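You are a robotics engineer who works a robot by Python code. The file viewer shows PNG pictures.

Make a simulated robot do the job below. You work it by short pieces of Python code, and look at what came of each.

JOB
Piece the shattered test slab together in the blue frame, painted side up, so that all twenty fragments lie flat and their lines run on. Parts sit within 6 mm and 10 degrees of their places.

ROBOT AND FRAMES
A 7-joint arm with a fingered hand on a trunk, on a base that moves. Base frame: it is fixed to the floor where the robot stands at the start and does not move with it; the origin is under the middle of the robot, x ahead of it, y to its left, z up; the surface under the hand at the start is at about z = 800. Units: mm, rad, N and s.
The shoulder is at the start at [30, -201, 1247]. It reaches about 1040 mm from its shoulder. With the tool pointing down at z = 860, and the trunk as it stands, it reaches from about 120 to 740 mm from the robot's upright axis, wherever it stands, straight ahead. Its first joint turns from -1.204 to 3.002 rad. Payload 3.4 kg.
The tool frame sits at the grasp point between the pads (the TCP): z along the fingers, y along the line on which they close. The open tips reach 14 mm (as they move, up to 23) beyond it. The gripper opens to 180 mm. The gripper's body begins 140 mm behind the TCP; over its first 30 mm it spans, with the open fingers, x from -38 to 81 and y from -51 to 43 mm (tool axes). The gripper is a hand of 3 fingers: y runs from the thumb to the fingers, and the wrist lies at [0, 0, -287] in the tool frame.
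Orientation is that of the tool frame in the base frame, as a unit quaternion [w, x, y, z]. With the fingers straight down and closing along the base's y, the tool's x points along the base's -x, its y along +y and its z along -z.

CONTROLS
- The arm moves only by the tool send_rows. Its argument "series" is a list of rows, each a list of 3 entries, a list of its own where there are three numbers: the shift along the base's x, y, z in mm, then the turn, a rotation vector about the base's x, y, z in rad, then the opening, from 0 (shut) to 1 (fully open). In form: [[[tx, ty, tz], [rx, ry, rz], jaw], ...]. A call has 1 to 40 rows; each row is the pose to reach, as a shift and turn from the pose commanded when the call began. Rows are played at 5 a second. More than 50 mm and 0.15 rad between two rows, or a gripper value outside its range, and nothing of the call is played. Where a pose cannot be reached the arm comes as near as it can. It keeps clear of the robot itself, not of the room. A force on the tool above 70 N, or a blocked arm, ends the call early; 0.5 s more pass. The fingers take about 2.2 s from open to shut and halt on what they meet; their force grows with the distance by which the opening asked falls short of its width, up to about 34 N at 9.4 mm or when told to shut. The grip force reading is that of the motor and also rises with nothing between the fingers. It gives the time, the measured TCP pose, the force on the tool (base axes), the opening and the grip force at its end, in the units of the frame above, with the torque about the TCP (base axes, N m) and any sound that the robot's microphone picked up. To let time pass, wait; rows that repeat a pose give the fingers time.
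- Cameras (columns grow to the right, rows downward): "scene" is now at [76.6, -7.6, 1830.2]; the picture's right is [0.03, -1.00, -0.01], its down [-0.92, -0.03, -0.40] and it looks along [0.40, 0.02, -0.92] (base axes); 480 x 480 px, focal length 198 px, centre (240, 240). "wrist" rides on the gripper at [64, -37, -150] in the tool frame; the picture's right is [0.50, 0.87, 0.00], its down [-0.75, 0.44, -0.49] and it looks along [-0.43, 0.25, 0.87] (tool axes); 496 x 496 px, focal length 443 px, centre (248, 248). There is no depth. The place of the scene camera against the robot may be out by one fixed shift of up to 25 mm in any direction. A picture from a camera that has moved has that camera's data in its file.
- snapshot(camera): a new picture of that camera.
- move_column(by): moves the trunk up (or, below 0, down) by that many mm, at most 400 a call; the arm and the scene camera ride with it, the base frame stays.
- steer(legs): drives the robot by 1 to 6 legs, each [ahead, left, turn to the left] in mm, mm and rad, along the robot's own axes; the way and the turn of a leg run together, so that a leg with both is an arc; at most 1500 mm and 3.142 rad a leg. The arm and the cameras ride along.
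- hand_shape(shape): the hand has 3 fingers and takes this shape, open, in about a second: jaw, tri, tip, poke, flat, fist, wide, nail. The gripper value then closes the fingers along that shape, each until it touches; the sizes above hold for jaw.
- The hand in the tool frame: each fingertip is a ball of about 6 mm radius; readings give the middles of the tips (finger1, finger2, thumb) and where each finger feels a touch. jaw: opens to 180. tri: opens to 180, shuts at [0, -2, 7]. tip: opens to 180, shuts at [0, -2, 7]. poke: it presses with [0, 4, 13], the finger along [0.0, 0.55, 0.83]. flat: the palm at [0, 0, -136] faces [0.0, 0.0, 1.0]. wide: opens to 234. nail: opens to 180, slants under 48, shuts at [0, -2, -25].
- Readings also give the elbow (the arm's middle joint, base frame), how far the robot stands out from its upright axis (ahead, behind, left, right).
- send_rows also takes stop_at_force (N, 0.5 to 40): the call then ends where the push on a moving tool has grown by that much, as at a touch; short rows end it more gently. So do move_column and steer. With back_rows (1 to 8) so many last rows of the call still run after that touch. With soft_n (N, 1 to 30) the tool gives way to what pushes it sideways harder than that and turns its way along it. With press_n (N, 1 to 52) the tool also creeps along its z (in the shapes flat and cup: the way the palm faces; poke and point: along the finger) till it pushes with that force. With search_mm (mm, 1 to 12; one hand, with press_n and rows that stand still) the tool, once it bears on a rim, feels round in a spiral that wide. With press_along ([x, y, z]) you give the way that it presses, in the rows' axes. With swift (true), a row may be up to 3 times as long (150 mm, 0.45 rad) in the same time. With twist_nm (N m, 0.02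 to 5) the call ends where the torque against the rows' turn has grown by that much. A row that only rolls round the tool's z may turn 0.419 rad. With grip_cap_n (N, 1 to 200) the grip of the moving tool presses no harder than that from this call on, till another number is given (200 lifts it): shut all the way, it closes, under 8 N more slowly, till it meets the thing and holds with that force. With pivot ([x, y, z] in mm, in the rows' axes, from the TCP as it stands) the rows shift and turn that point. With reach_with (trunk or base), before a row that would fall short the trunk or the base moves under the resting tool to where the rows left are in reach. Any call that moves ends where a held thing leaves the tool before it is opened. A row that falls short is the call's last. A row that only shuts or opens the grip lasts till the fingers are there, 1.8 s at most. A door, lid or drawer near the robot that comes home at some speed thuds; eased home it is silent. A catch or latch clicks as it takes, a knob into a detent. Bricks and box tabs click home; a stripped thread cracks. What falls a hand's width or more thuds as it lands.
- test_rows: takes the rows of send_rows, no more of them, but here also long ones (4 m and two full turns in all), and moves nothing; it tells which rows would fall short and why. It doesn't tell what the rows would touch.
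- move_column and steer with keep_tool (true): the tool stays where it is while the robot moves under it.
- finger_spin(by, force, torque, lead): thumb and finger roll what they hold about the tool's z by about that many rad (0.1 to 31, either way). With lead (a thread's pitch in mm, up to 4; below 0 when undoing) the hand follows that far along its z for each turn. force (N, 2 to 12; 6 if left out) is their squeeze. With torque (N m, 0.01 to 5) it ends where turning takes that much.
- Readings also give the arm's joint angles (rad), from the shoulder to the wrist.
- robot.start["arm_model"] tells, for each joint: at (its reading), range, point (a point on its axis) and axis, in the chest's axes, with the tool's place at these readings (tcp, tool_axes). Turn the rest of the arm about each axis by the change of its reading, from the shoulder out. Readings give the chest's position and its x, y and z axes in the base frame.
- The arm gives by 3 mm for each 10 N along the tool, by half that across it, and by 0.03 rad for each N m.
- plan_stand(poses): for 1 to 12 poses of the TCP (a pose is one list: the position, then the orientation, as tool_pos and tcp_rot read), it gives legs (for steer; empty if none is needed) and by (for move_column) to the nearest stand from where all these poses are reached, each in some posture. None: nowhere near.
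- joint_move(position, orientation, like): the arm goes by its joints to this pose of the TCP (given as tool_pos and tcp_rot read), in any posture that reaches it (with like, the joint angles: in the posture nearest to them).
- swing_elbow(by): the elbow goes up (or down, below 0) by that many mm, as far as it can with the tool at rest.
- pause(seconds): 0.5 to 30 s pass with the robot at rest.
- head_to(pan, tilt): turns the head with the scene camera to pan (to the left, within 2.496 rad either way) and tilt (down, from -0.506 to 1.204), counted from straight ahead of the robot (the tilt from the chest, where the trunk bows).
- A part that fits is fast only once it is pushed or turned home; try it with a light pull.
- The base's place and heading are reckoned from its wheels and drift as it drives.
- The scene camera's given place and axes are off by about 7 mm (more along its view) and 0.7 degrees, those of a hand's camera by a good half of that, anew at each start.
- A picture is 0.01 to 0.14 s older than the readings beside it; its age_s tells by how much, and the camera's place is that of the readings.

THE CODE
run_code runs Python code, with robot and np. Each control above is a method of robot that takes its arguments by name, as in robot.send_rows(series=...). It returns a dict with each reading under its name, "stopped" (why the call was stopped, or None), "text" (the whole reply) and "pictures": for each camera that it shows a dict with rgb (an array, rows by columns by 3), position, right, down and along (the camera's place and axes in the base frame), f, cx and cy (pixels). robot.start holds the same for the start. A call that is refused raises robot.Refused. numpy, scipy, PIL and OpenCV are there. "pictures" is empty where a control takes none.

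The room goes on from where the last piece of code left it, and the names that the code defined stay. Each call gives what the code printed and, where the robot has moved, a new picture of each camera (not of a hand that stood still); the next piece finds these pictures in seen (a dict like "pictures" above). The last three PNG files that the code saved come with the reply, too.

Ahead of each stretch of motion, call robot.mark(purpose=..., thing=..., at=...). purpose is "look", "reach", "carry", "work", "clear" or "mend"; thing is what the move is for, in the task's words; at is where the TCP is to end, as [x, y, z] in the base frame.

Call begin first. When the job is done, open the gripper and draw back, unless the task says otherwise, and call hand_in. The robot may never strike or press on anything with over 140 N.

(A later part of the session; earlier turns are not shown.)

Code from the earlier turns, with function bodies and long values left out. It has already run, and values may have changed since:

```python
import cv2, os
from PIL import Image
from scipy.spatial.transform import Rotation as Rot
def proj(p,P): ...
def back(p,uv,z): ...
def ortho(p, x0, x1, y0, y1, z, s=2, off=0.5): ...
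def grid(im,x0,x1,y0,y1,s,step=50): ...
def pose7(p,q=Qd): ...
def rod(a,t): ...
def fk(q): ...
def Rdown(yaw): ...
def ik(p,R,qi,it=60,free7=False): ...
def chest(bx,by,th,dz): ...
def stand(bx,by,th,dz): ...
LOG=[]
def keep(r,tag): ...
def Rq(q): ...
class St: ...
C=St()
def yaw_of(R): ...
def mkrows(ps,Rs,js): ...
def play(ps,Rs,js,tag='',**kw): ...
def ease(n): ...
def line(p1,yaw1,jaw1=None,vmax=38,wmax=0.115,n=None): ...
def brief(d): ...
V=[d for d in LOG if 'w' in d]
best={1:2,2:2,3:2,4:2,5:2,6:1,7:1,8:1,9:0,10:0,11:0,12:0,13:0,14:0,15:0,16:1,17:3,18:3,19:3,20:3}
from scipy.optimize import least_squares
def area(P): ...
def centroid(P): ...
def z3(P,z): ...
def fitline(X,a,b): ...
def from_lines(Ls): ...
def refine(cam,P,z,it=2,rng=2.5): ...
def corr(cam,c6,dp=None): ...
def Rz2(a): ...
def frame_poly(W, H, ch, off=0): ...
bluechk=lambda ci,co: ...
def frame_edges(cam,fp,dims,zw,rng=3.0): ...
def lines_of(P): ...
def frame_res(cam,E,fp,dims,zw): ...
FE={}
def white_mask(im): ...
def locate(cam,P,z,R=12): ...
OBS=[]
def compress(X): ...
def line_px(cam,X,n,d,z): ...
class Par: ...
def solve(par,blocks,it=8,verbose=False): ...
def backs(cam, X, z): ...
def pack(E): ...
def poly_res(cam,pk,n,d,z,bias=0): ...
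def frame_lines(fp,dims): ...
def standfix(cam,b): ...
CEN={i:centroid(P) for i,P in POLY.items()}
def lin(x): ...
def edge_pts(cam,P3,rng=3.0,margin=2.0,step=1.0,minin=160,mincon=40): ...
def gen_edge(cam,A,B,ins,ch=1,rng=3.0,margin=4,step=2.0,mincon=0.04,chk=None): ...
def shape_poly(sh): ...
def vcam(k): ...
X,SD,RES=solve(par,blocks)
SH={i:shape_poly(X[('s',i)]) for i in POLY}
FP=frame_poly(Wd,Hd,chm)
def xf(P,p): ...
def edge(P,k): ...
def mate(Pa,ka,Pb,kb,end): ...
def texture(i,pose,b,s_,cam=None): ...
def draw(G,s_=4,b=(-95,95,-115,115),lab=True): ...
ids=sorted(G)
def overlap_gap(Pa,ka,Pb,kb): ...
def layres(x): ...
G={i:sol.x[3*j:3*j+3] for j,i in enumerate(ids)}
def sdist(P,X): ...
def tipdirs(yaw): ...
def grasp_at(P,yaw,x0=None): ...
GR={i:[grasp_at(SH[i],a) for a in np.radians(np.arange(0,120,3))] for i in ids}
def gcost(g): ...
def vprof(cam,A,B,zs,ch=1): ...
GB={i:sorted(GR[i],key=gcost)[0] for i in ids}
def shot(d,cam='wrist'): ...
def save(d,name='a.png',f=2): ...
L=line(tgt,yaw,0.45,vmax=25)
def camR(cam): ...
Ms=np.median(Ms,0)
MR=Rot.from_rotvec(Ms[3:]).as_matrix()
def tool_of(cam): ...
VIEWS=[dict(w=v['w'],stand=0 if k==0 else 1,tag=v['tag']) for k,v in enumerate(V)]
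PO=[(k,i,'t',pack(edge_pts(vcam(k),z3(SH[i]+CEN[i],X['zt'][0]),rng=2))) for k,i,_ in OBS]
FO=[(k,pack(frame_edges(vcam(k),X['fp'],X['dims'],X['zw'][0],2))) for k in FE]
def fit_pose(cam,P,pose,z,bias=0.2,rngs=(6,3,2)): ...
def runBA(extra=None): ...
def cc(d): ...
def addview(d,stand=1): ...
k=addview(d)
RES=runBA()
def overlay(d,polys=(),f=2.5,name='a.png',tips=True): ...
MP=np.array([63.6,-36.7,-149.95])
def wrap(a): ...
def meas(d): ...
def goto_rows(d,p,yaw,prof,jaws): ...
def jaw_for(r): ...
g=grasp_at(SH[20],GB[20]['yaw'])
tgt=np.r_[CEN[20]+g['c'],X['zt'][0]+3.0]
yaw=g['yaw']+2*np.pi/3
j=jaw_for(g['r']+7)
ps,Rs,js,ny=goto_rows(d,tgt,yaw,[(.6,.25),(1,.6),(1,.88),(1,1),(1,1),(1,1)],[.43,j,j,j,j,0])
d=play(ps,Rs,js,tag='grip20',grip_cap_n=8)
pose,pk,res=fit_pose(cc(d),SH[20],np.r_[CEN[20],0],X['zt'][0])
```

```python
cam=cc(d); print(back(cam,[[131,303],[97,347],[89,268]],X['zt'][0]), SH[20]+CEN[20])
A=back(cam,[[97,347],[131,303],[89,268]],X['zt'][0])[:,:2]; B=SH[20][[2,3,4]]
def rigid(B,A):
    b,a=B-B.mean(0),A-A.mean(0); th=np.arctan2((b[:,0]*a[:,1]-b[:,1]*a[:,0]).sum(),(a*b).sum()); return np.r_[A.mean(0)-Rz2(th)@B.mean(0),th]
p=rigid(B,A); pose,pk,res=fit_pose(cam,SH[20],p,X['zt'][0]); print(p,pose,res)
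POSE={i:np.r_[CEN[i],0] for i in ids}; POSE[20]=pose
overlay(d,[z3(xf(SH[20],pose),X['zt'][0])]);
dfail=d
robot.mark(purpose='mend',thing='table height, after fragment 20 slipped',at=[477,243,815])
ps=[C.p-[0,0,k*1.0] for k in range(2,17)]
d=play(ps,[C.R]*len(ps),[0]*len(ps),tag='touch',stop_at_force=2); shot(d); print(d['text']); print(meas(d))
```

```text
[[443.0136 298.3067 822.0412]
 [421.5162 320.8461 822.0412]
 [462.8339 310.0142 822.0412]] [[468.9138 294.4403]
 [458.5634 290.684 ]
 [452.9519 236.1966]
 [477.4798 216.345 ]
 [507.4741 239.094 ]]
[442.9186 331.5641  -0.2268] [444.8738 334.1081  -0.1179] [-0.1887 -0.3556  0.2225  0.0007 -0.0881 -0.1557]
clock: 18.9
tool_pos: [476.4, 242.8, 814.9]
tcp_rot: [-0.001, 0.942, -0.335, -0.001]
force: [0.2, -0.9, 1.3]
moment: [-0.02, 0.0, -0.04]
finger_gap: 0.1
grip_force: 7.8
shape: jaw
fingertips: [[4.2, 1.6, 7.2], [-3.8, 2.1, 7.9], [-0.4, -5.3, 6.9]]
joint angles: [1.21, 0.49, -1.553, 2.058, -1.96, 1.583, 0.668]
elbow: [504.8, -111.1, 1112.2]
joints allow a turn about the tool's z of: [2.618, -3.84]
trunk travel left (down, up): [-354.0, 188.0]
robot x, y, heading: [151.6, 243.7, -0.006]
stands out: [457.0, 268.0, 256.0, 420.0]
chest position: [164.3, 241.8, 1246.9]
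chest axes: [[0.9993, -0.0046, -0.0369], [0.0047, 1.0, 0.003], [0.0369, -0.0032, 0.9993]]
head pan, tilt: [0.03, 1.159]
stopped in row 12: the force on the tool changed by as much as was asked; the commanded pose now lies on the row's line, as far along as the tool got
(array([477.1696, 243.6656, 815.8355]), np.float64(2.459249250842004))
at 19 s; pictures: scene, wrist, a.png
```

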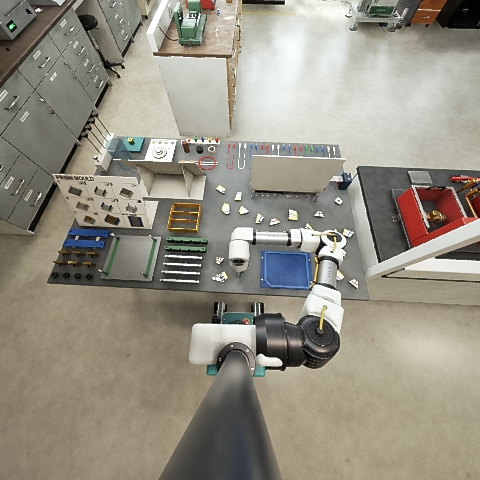

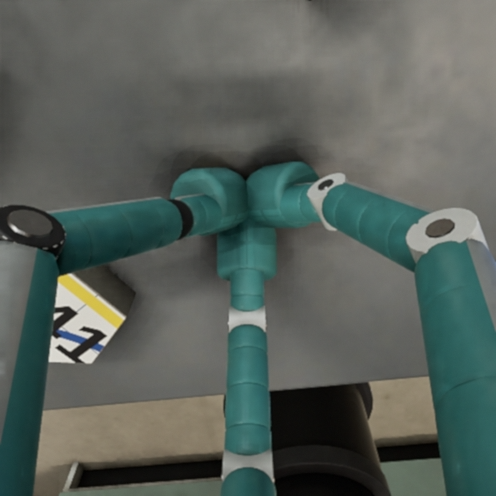

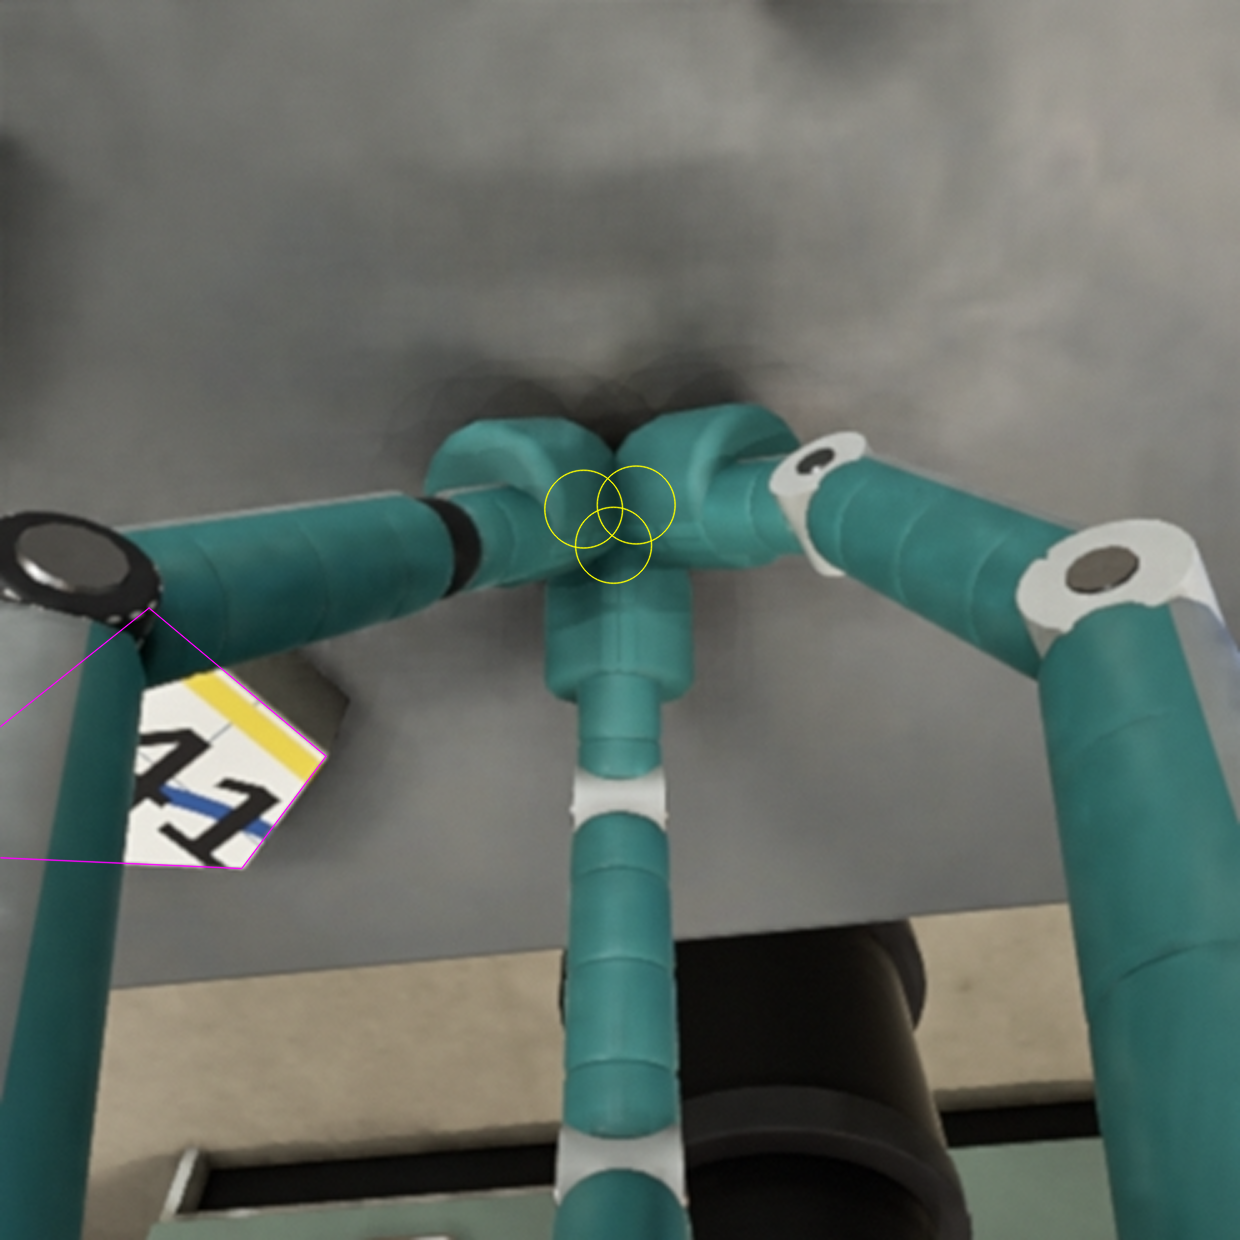

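```python
dtouch=d
for dd in (dfail,dtouch): print(fit_pose(cc(dd),SH[20],POSE[20],X['zt'][0])[0])
ZT=819.2
def zfix(par,bl): bl.append((['zt'],lambda z:(z-ZT)/0.02))
RES=runBA(zfix)
TEX={i:vcam(best[i]) for i in ids}
POSE[20]=np.mean([fit_pose(cc(dd),SH[20],POSE[20],ZT)[0] for dd in (dfail,dtouch)],0); print(POSE[20])
def path(p1,yaw1,jaw1,ztop=None,lift=(),vmax=36,wmax=0.118,jaw0=None,nmin=3):
    """straight lift steps first, then one eased arc to p1"""
    p1=np.array(p1,float); ps=[];Rs=[];js=[]; j0=C.jaw if jaw0 is None else jaw0
    for h in lift: ps.append(C.p+[0,0,h]);Rs.append(C.R);js.append(j0)
    p0=ps[-1] if ps else C.p
    n=int(max(nmin,np.ceil(np.linalg.norm(p1-p0)/vmax),np.ceil(abs(yaw1-C.yaw)/wmax)))
    e=ease(n); bump=0 if ztop is None else max(0,ztop-(p0[2]+p1[2])/2)
    for k,t in enumerate(e):
        u=(k+1)/n; p=p0+(p1-p0)*t; p[2]=p0[2]+(p1[2]-p0[2])*(1-(1-u)**2 if p1[2]>p0[2] else u*u)+bump*np.sin(np.pi*u)**0.8*(u<1)
        ps.append(p);Rs.append(Rdown(C.yaw+(yaw1-C.yaw)*t));js.append(j0+(jaw1-j0)*min(1,t*1.6))
    return ps,Rs,js
def gpose(i,g,kk):
    p=POSE[i]; return p[:2]+Rz2(p[2])@g['c'], g['yaw']+p[2]+kk*2*np.pi/3
g=grasp_at(SH[20],GB[20]['yaw']); xy,yaw=gpose(20,g,1); tgt=np.r_[xy,862]
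L=path(tgt,yaw,jaw_for(g['r']+10),ztop=865,lift=(10,30),vmax=20)
robot.mark(purpose='mend',thing='fragment 20',at=[float(x) for x in tgt])
d=play(*L,tag='pre20b'); C.yaw=yaw; shot(d); brief(d); print(tgt,yaw,meas(d),C.jaw,d['fingertips'])
pose,pk,res=fit_pose(cc(d),SH[20],POSE[20],ZT); print(pose,res.round(2))
overlay(d,[z3(xf(SH[20],pose),ZT)]);
```

```text
[444.8726 334.1084  -0.1178]
[444.5199 334.9464  -0.1168]
c [ 1.5968 -0.0761  3.3716 -0.0031 -0.004   0.0065] +- [0.3548 0.3178 0.2834 0.0008 0.001  0.001 ]
zt [819.2002] +- [0.02]
zw [815.1561] +- [0.1828]
zp [827.5] +- [3.]
fp [493.935   -4.4575  -0.0341] +- [0.1966 0.1969 0.001 ]
dims [210.8609 171.0241  24.4382   8.9772] +- [0.274  0.261  0.1512 0.1426]
bias [0.2849] +- [0.0393]
biasf [0.1772] +- [0.0842]
[444.6487 334.5328  -0.1173]
pre20b stop None pos [446.7, 326.7, 861.4] rot [0.0, 0.922, -0.386, -0.001] F [0.2, 0.2, -0.2] gap 68.1 gf 0.0 q [1.243, 0.23, -1.503, 2.002, -1.901, 1.702, 0.955] elb [536.6, -14.4, 1115.6] t 21.7
[446.0238 326.3446 862.    ] 2.343649021602704 (array([447.0132, 326.8528, 861.7388]), np.float64(2.347492032953456)) 0.38127101323044454 [[35.1, 19.7, 7.2], [-35.6, 19.7, 6.7], [0.2, -40.1, 7.4]]
[443.5103 335.9016  -0.1168] [0.07 0.06 0.01 0.12 0.13 0.08 0.01 0.06 0.13 0.1 ]
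at 22 s; pictures: scene, wrist, a.png
```

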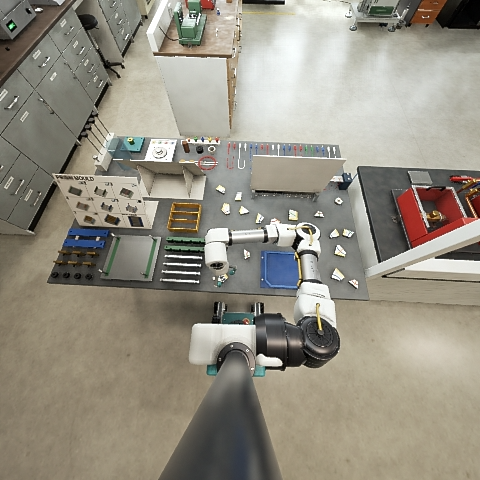

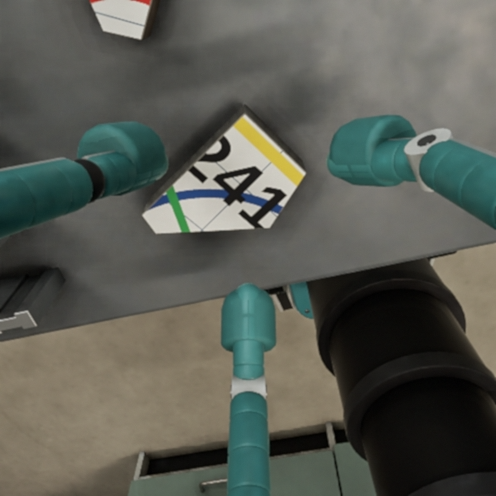

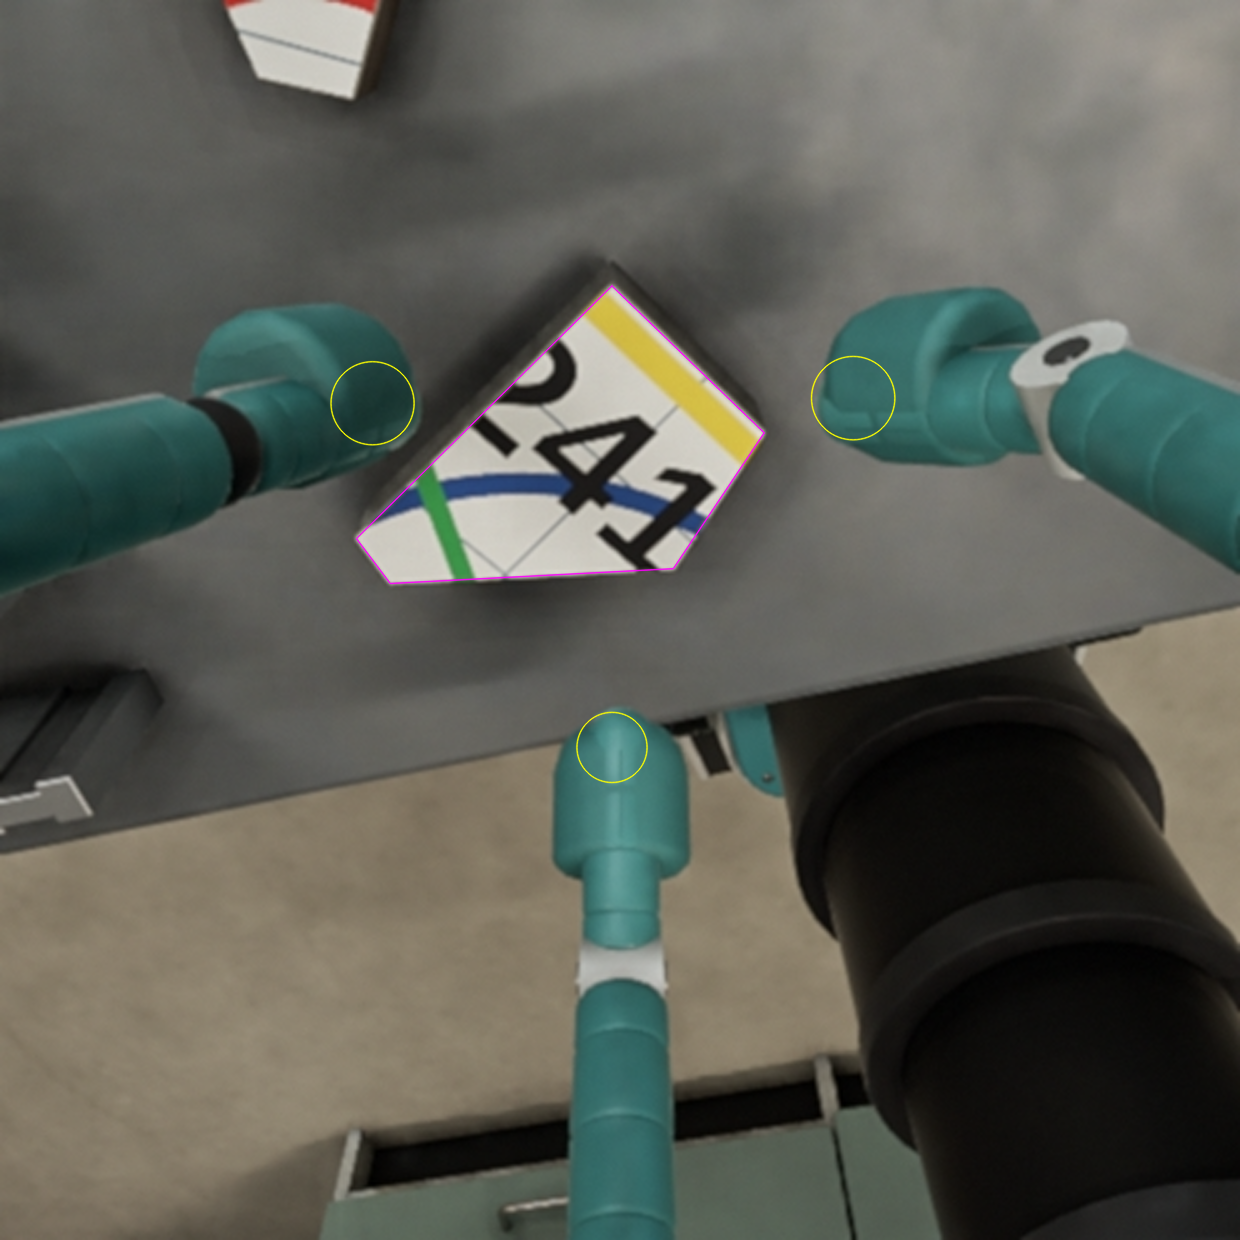

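```python
POSE[20]=pose
def zmeas(d): return 0.5*(tool_of(d['w'])[0][2]+d['tool_pos'][2])
def meas(d):
    tp,Rt=tool_of(d['w']); tp=tp.copy(); tp[2]=zmeas(d); return tp,C.yaw+wrap(yaw_of(Rt)-C.yaw)
xy,yaw=gpose(20,g,1); tgt=np.r_[xy,ZT+7-5]
j=jaw_for(g['r']+5); jg=(2*(g['r']-6)-3)/180
ps,Rs,js,ny=goto_rows(d,tgt,yaw,[(.7,.3),(1,.7),(1,.93),(1,1),(1,1),(1,1)],[j,j,j,j,jg,jg])
robot.mark(purpose='reach',thing='fragment 20',at=[float(x) for x in tgt])
d=play(ps,Rs,js,tag='grip20b',grip_cap_n=6); C.yaw=ny; shot(d); print(d['text']); print(tgt,yaw,meas(d),jg*180)
pose,pk,res=fit_pose(cc(d),SH[20],POSE[20],ZT); print(pose-POSE[20],res.round(2))
overlay(d,[z3(xf(SH[20],pose),ZT)]);
```

```text
clock: 23.9
tool_pos: [444.1, 327.6, 822.0]
tcp_rot: [0.001, 0.921, -0.39, -0.002]
force: [-0.2, 0.6, -0.6]
mean force: [0.07, 0.5, -0.06]
moment: [-0.01, -0.03, -0.02]
finger_gap: 45.8
grip_force: 6.0
shape: jaw
fingertips: [[23.6, 14.4, 6.6], [-25.4, 15.2, 6.7], [-0.2, -26.9, 5.8]]
touch: [[20.0, 12.5, 7.7], [-21.0, 11.5, 7.3], [-0.4, -22.1, 6.9]]
joint angles: [1.192, 0.237, -1.555, 1.972, -1.972, 1.651, 0.941]
elbow: [527.3, -17.4, 1091.1]
joints allow a turn about the tool's z of: [2.269, -4.014]
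trunk travel left (down, up): [-354.0, 188.0]
robot x, y, heading: [151.6, 243.7, -0.006]
stands out: [457.0, 267.0, 256.0, 323.0]
chest position: [163.1, 242.5, 1247.5]
chest axes: [[0.9993, -0.0046, -0.037], [0.0047, 1.0, 0.002], [0.037, -0.0022, 0.9993]]
head pan, tilt: [0.03, 1.159]
[444.8889 327.714  821.2   ] 2.3440697069217635 (array([445.7407, 327.5921, 822.2712]), np.float64(2.339326897766678)) 43.62878238148002
[-0.2939 -1.1299 -0.0004] [ 0.14  0.07  0.04 -0.29 -0.17 -0.17  0.1  -0.01 -0.25 -0.23]
at 24 s; pictures: scene, wrist, a.png
```

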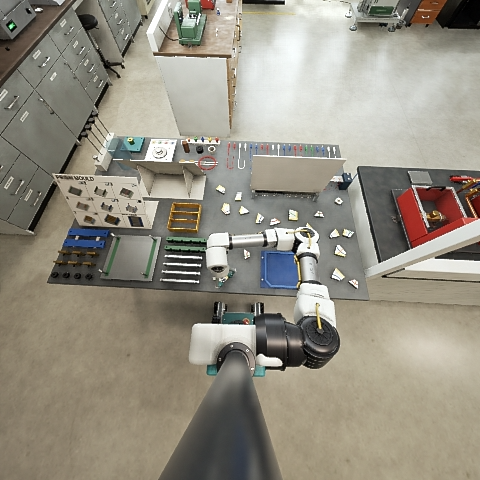

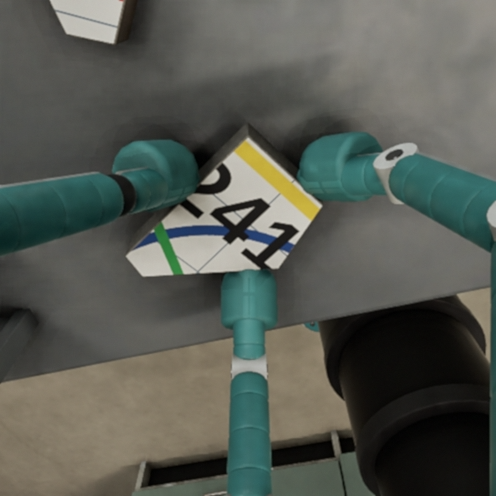

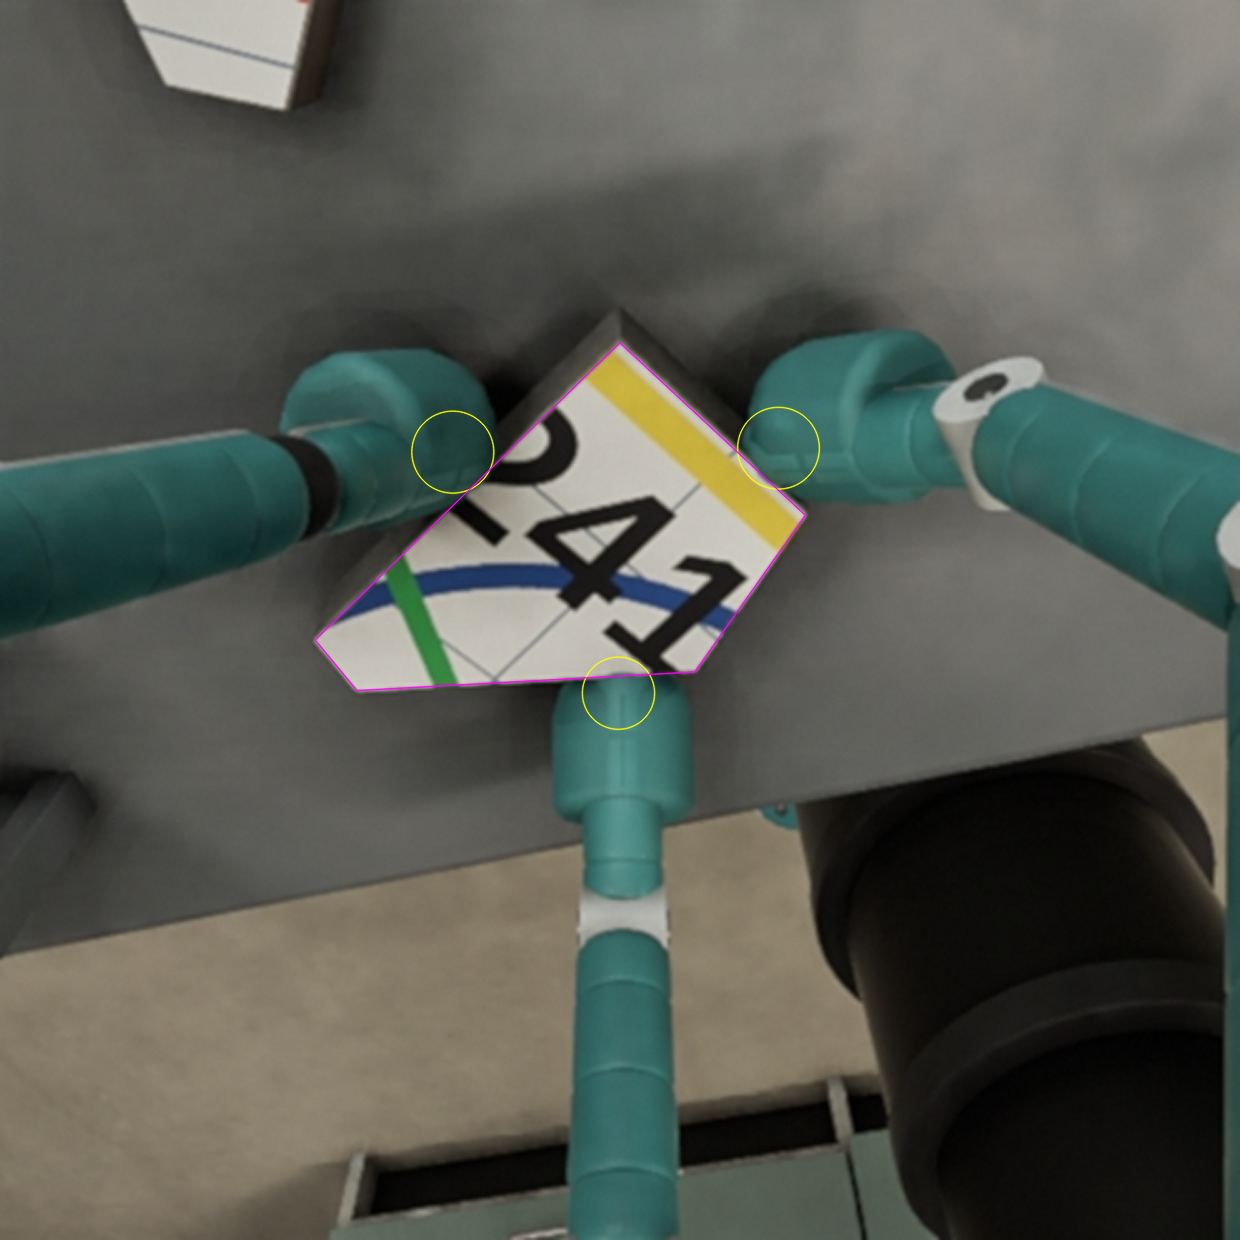

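```python
def comp(a,b): return np.r_[a[:2]+Rz2(a[2])@b[:2],a[2]+b[2]]
def inv(a): return np.r_[-Rz2(-a[2])@a[:2],-a[2]]
ZW=X['zw'][0]; TH=17.8; ZP=825.0; FPOSE=X['fp'].copy(); PLACED={}
def inside_poly(H,Xp,grow=0):
    if len(Xp)==0: return np.zeros(0,bool)
    return np.array([cv2.pointPolygonTest(H,(float(x),float(y)),True)>-grow for x,y in Xp])
def tilt_cam(cam,pivot,t):
    R=Rot.from_rotvec([-t[0],-t[1],0]).as_matrix()
    return dict(cam,position=R@(cam['position']-pivot)+pivot,right=R@cam['right'],down=R@cam['down'],along=R@cam['along'])
def move_cam(cam,dv,pivot):
    R=Rot.from_rotvec(dv[3:]).as_matrix()
    return dict(cam,position=R@(cam['position']-pivot)+pivot+dv[:3],right=R@cam['right'],down=R@cam['down'],along=R@cam['along'])
def fit_held(cam,i,pose,z,sz=0.6,st=0.012,rngs=(7,3,2)):
    n0,d0=lines_of(SH[i]); x=np.r_[pose,z,0,0]; x0=x.copy()
    for rng in rngs:
        pk=pack(edge_pts(tilt_cam(cam,np.r_[x[:2],x[3]],x[4:]),z3(xf(SH[i],x[:3]),x[3]),rng=rng))
        if len(pk[1])<4: return None,None
        def f(x):
            n=n0@Rz2(x[2]).T
            return np.r_[poly_res(tilt_cam(cam,np.r_[x[:2],x[3]],x[4:]),pk,n,d0+n@x[:2],x[3],0.25)*0.6,(x-x0)/[3,3,.1,sz,st,st]]
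        sol=least_squares(f,x,loss='soft_l1',f_scale=2,x_scale=[1,1,.03,1,.03,.03]); x=sol.x
    return x,sol.fun[:-6]/pk[2]/0.6
def fit_scene(d,held=None,loose=(),sxy=1.5,rngs=(6,3,2),upd=True):
    """camera corrected against frame and placed pieces; held=(i,pose,z) masks its picture"""
    cam0=cc(d); piv=tool_of(d['w'])[0]; dv=np.zeros(6); dv[2]=(d['tool_pos'][2]-piv[2])/2; dv0=dv.copy(); PP={i:comp(FPOSE,p) for i,p in PLACED.items()}; PP0={i:p.copy() for i,p in PP.items()}
    Hh=None
    if held is not None:
        Pw=xf(SH[held[0]],held[1]); Hh=cv2.convexHull(proj(cam0,np.r_[z3(Pw,held[2]),z3(Pw,held[2]-TH)]).astype('f4'))
    for rng in rngs:
        cam=move_cam(cam0,dv,piv)
        Hs=[cv2.convexHull(proj(cam,np.r_[z3(xf(SH[i],p),ZP),z3(xf(SH[i],p),ZW)]).astype('f4')) for i,p in PP.items()]+([Hh] if Hh is not None else [])
        E=frame_edges(cam,FPOSE,X['dims'],ZW,min(rng,6))
        for H in Hs: E=[e[~inside_poly(H,e,3)] for e in E]
        par=Par(); par.add('v',dv,[sxy,sxy,.45,.002,.002,.004*sxy/1.5],dv0); bl=[]; pkf=pack(E); FL=frame_lines(FPOSE,X['dims']); used=[]
        if len(pkf[1]): bl.append((['v'],lambda v,pk=pkf:poly_res(move_cam(cam0,v,piv),pk,*FL,ZW,0.18)*0.4))
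        for i,p in PP.items():
            E=edge_pts(cam,z3(xf(SH[i],p),ZP),rng=rng if i in loose else min(rng,4))
            if Hh is not None: E=[e[~inside_poly(Hh,e,4)] for e in E]
            pk=pack(E)
            if len(pk[1])<2: continue
            par.add(i,p,[3,3,.1] if i in loose else [.2,.2,.005],PP0[i]); n0,d0=lines_of(SH[i]); used.append(i)
            def fn(v,p,pk=pk,n0=n0,d0=d0):
                n=n0@Rz2(p[2]).T; return poly_res(move_cam(cam0,v,piv),pk,n,d0+n@p[:2],ZP,0.25)*0.5
            bl.append((['v',i],fn))
        Xs,Ss,RS=solve(par,bl,it=5); dv=Xs['v']
        for i in used: PP[i]=Xs[i]
    info=dict(dv=dv,sd=Ss['v'],fedges=sorted(set(pkf[1].tolist())),rms={k:round(float(np.sqrt(np.mean(r**2))),1) for k,r in zip((['F'] if len(pkf[1]) else [])+used,RS)},PP=PP,pkf=pkf)
    if upd:
        for i in used: PLACED[i]=comp(inv(FPOSE),PP[i])
    return move_cam(cam0,dv,piv),info
def show(d,cam,polys=(),f=2.2,name='a.png',crop=None):
    im=cv2.resize(d['w']['rgb'],None,fx=f,fy=f,interpolation=cv2.INTER_CUBIC)
    for P,col in polys:
        if ((P-cam['position'])@cam['along']).min()>20: cv2.polylines(im,[((proj(cam,P)*f-.5)*16).astype('i4')],True,col,1,cv2.LINE_AA,4)
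    if crop: im=im[int(crop[0]*f):int(crop[1]*f)]
    if name: Image.fromarray(im).save(name)
    return im
def frame_polys(): return [(z3(xf(frame_poly(*X['dims'][:3],o),FPOSE),ZW),(255,255,0)) for o in (0,X['dims'][3])]
Hd=St()
def take(d,i,pose):
    tp,ym=meas(d); Hd.i=i; Hd.rel=comp(inv(np.r_[tp[:2],ym]),pose); Hd.h=tp[2]-ZT
def carry(i,goal,zhov,dth):
    tw=comp(comp(FPOSE,goal),inv(Hd.rel)); yaw=C.yaw+dth+wrap(tw[2]-C.yaw-dth); tgt=np.r_[tw[:2],zhov+Hd.h]
    L=path(tgt,yaw,C.jaw,ztop=tgt[2]+22,lift=(5,16,32),vmax=32)
    tr=robot.test_rows(series=mkrows(*L))['text']
    if 'every row is in reach' not in tr: print(tr); return None
    robot.mark(purpose='carry',thing='fragment %d'%i,at=[float(x) for x in np.r_[tw[:2],ZP+Hd.h]])
    d=play(*L,tag='hov%d'%i); C.yaw=yaw; shot(d); return d
def hover_fit(d,goal,name='a.png',**kw):
    i=Hd.i; tp,ym=meas(d); p0=comp(np.r_[tp[:2],ym],Hd.rel); z0=tp[2]-Hd.h
    cam,info=fit_scene(d,(i,p0,z0),**kw); dv=info['dv']; tp2=tool_of(d['w'])[0]+dv[:3]
    x,res=fit_held(cam,i,comp(np.r_[tp2[:2],ym+dv[5]],Hd.rel),tp2[2]-Hd.h)
    rel=comp(inv(np.r_[tp2[:2],ym+dv[5]]),x[:3]); gw=comp(FPOSE,goal); err=np.r_[gw[:2]-x[:2],wrap(gw[2]-x[2])]
    print('cam dv',dv.round(4),'sd',info['sd'][:3].round(2),'fe',info['fedges'],info['rms'])
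    print('held',x.round(3),'slip',(rel-Hd.rel).round(3),'h',round(tp2[2]-x[3],2),round(Hd.h,2),'res',res.round(1)); print('to go',err.round(3))
    show(d,cam,frame_polys()+[(z3(xf(SH[i],x[:3]),x[3]),(255,0,255)),(z3(xf(SH[i],gw),ZP),(0,255,0))]+[(z3(xf(SH[j],p),ZP),(0,255,255)) for j,p in info['PP'].items()],name=name)
    return dict(x=x,err=err,tp=tp2,cam=cam,info=info,rel=rel)
take(d,20,pose); print(Hd.rel,Hd.h)
d=carry(20,G[20],ZP+TH+5,1.0); brief(d); print(d.get('touch'),d['fingertips'])
hf=hover_fit(d,G[20])
```

```text
[ 6.9162 -3.1756 -2.4565] 3.0712397101250417
hov20 stop None pos [558.1, 26.0, 850.5] rot [-0.001, 0.995, 0.102, 0.0] F [-0.3, 0.1, -0.3] gap 44.5 gf 4.8 q [1.321, 1.065, -1.524, 2.026, -1.785, 1.45, -0.81] elb [383.6, -277.9, 1190.9] t 28.2
[[20.2, 13.4, 6.9], [-21.1, 12.1, 6.7], [-0.9, -24.4, 7.4]] [[24.9, 13.6, 6.5], [-25.2, 13.3, 7.3], [0.0, -27.4, 6.4]]
cam dv [-0.1081  0.9649  1.1898 -0.0009  0.0019  0.0013] sd [0.06 0.1  0.19] fe [0, 1, 3, 4, 5, 6, 9] {'F': 1.2}
held [550.136  31.271   0.886 847.616   0.005  -0.009] slip [-0.042 -0.394 -0.006] h 3.83 3.07 res [ 0.  -0.  -0.  -0.1  0.1 -0.1 -0.1  0.  -0.  -0. ]
to go [-1.417 -2.821  0.003]
at 28 s; pictures: scene, wrist, a.png
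```

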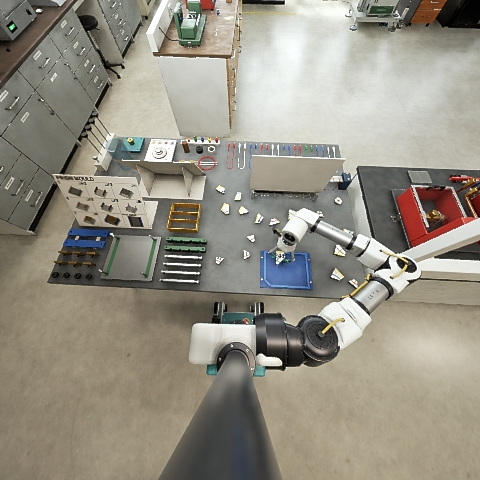

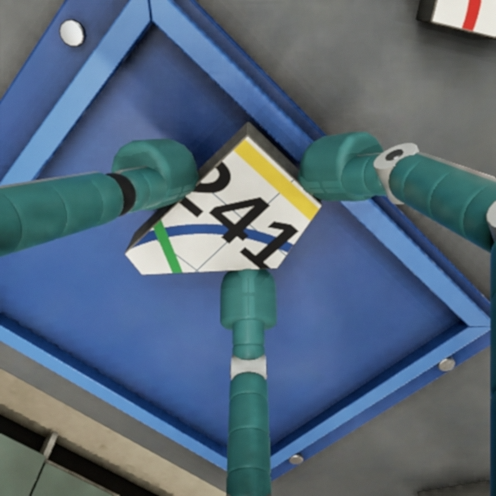

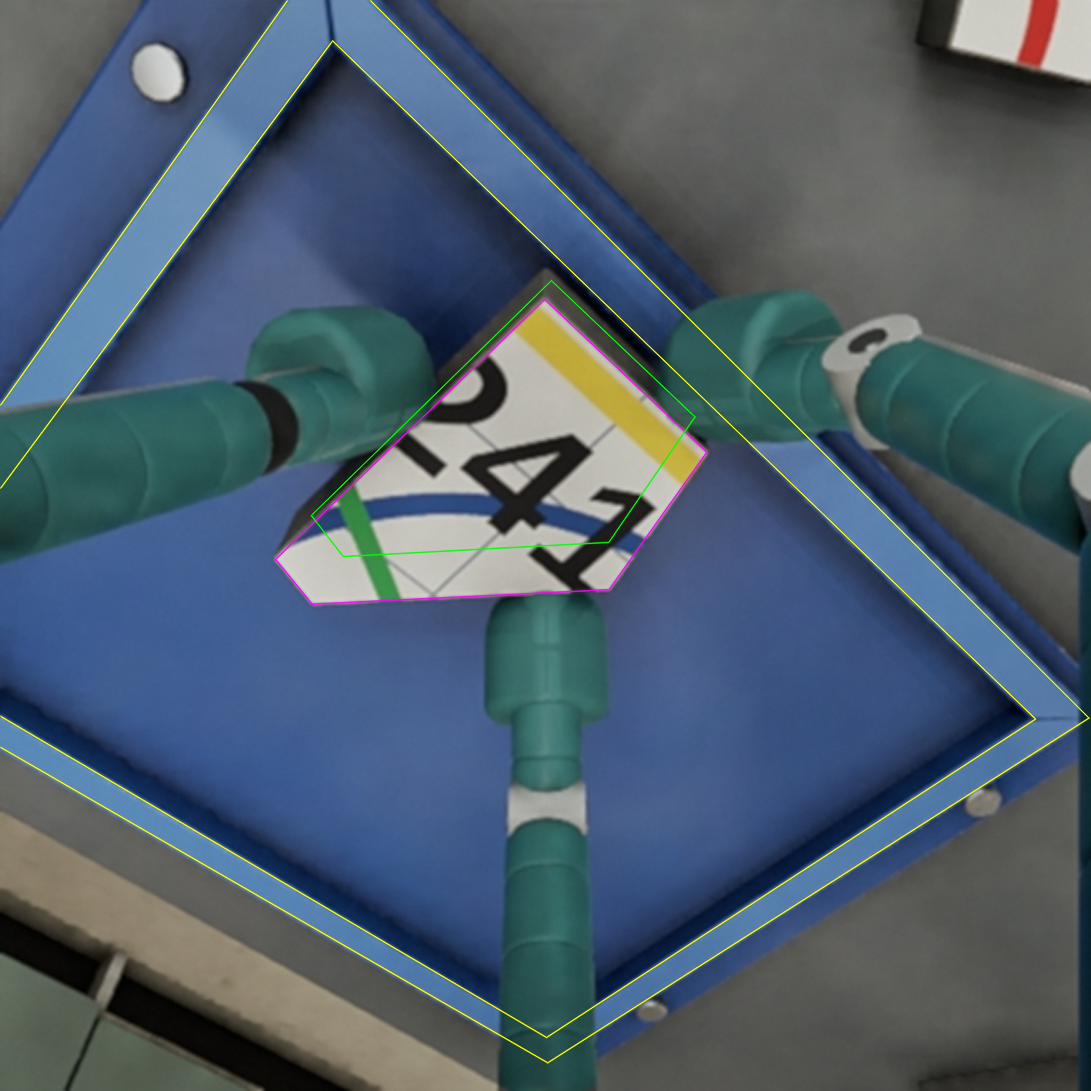

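```python
def lower(hf,ztop,steps,tag,**kw):
    """bring the held piece to its goal, its top ending at ztop; steps: heights above the end, per row"""
    x,err,tp=hf['x'],hf['err'],hf['tp']; dth=err[2]
    dxy=(x[:2]+err[:2]+Rz2(dth)@(tp[:2]-x[:2]))-tp[:2]; dz=ztop-x[3]
    ps=[C.p+np.r_[dxy,min(0,dz+h)] for h in steps]; ny=C.yaw+dth
    d=play(ps,[Rdown(ny)]*len(ps),[C.jaw]*len(ps),tag=tag,**kw); C.yaw=ny
    if d['stopped']: C.R=Rdown(ny); C.p=np.r_[ps[-1][:2],ps[-1][2]+(d['tool_pos'][2]-(tp[2]+dz))]
    shot(d); return d
Hd.h=0.5*(Hd.h+hf['tp'][2]-hf['x'][3])
d=lower(hf,822,[22,17,12,8,6,5,4,3,2,1,0],'low20',stop_at_force=2); print(d['text'])
hf=hover_fit(d,G[20])
```

```text
clock: 30.9
tool_pos: [557.4, 24.6, 827.2]
tcp_rot: [-0.002, 0.995, 0.102, 0.0]
force: [0.7, 0.0, -0.1]
moment: [0.01, -0.02, -0.03]
finger_gap: 44.9
grip_force: 4.8
shape: jaw
fingertips: [[24.1, 13.7, 7.3], [-25.2, 13.3, 7.3], [0.0, -27.4, 6.4]]
touch: [[21.4, 14.6, 7.4], [-21.1, 11.7, 6.7], [-1.2, -23.6, 7.0]]
joint angles: [1.283, 1.063, -1.538, 2.009, -1.82, 1.412, -0.817]
elbow: [382.0, -279.6, 1183.1]
joints allow a turn about the tool's z of: [3.84, -2.094]
trunk travel left (down, up): [-355.0, 187.0]
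robot x, y, heading: [151.6, 243.7, -0.006]
stands out: [513.0, 269.0, 256.0, 600.0]
chest position: [162.6, 240.7, 1248.3]
chest axes: [[0.9993, -0.0045, -0.036], [0.0047, 1.0, 0.0048], [0.036, -0.005, 0.9993]]
head pan, tilt: [0.03, 1.159]
stopped in row 11: the force on the tool changed by as much as was asked; the commanded pose now lies on the row's line, as far along as the tool got
cam dv [-0.7759  0.019   1.4934 -0.001   0.0025  0.0007] sd [0.06 0.08 0.18] fe [0, 1, 3, 4, 5, 6, 9] {'F': 1.6}
held [548.299  29.688   0.884 825.348  -0.      0.001] slip [-0.087 -0.524 -0.008] h 3.52 3.45 res [ 0.   0.  -0.  -0.   0.1 -0.  -0.1  0.   0.  -0. ]
to go [ 0.419 -1.237  0.005]
at 31 s; pictures: scene, wrist, a.png
```

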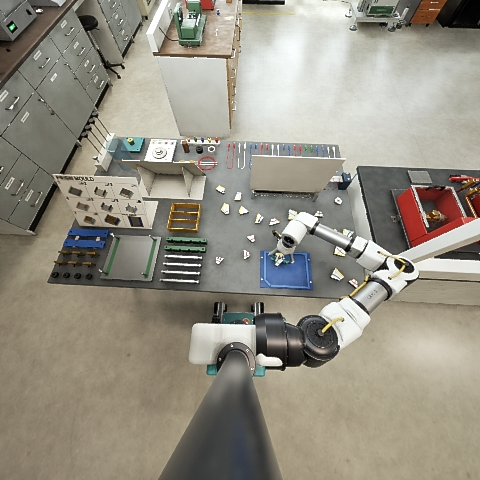

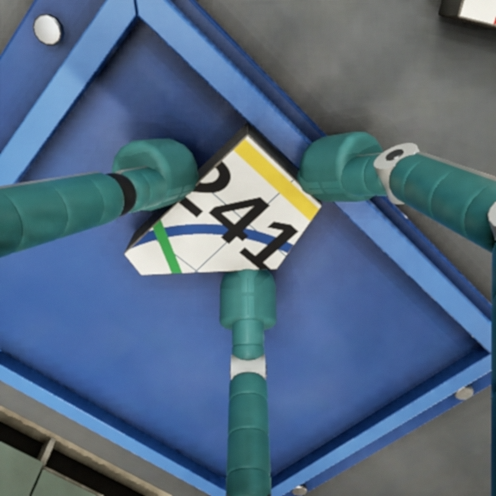

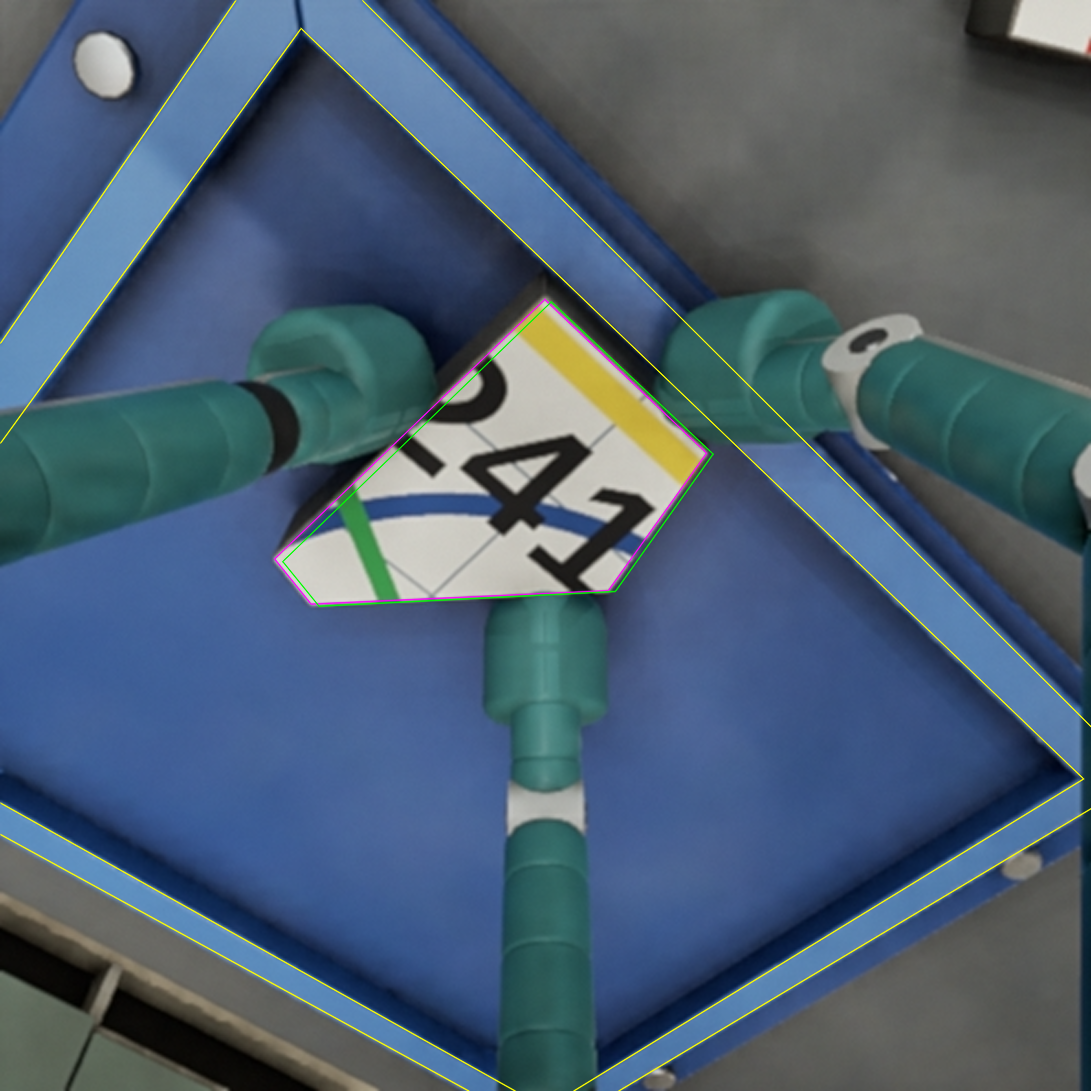

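```python
def release(hf,shift=True,dz=0.0,extra=9):
    x,err,tp=hf['x'],hf['err'],hf['tp']; i=Hd.i; jo=C.jaw+(extra+3)/180
    if shift:
        dth=err[2]; dxy=(x[:2]+err[:2]+Rz2(dth)@(tp[:2]-x[:2]))-tp[:2]; p=C.p+np.r_[dxy,dz]; ny=C.yaw+dth
        ps=[p]*4; js=[C.jaw,C.jaw,C.jaw,jo]; exp=np.r_[x[:2]+err[:2],x[2]+dth]
    else: ps=[C.p]; ny=C.yaw; js=[jo]; exp=x[:3]
    robot.mark(purpose='clear' if not shift else 'carry',thing='fragment %d'%i,at=[float(v) for v in tp])
    d=play(ps,[Rdown(ny)]*len(ps),js,tag='rel%d'%i); C.yaw=ny; shot(d)
    PLACED[i]=comp(inv(FPOSE),exp); return d
def check(d,loose,name='a.png',**kw):
    cam,info=fit_scene(d,None,loose,**kw)
    print('cam dv',info['dv'].round(4),'fe',info['fedges'],info['rms'],'tool',(tool_of(d['w'])[0]+info['dv'][:3]).round(2))
    print('off',{i:tuple(np.r_[PLACED[i][:2]-G[i][:2],np.degrees(wrap(PLACED[i][2]-G[i][2]))].round(1).tolist()) for i in (loose or PLACED)})
    show(d,cam,frame_polys()+[(z3(xf(SH[j],p),ZP),(255,0,255)) for j,p in info['PP'].items()],name=name); return cam,info
print(hf['tp'])
d=release(hf,True,0.3); brief(d); cam,info=check(d,[20])
x,res=fit_held(cam,20,comp(FPOSE,PLACED[20]),825,sz=3); print(x,res.round(2))
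Fw=xf(FP,FPOSE); zs=np.arange(818,800,-1.); print(zs.astype(int)); print(vprof(cam,Fw[4]*.2+Fw[0]*.8,Fw[4]*.7+Fw[0]*.3,zs).astype(int)); print(vprof(cam,Fw[3]*.6+Fw[4]*.4,Fw[3]*.2+Fw[4]*.8,zs).astype(int))
A,B=edge(xf(SH[20],x[:3]),4); zs=np.arange(828,800,-1.); print(zs.astype(int)); print(vprof(cam,A,A*.7+B*.3,zs,2).astype(int))
```

```text
[555.7432  27.4709 828.8692]
rel20 stop None pos [555.4, 24.8, 829.1] rot [0.001, 0.994, 0.108, -0.001] F [-0.9, -1.2, -0.7] gap 55.0 gf 0.1 q [1.286, 1.061, -1.539, 2.011, -1.824, 1.421, -0.822] elb [382.5, -276.5, 1183.0] t 32.6
cam dv [-0.8314  1.8835  0.5448 -0.0005  0.0025 -0.0007] fe [0, 1, 3, 4, 5, 6, 9] {'F': 1.5, 20: 0.4} tool [555.66  26.33 829.54]
off {20: (-0.8, -0.6, 0.1)}
[547.9342  27.9444   0.8897 825.1737  -0.0005   0.0004] [ 0.01 -0.03  0.03 -0.03  0.07 -0.04 -0.02  0.   -0.02  0.04]
[818 817 816 815 814 813 812 811 810 809 808 807 806 805 804 803 802 801]
[139 139 139 114  54  35  33  31  28  25  26  42  49  54  60  64  67  69]
[142 143 143 105  55  47  44  41  38  35  34  41  48  56  64  69  73  76]
[828 827 826 825 824 823 822 821 820 819 818 817 816 815 814 813 812 811 810 809 808 807 806 805 804 803 802 801]
[147 150 146 133 113  93  76  63  56  53  53  53  52  50  49  48  46  46  45  46  47  49  52  54  58  61  63  66]
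at 33 s; pictures: scene, wrist, a.png
```

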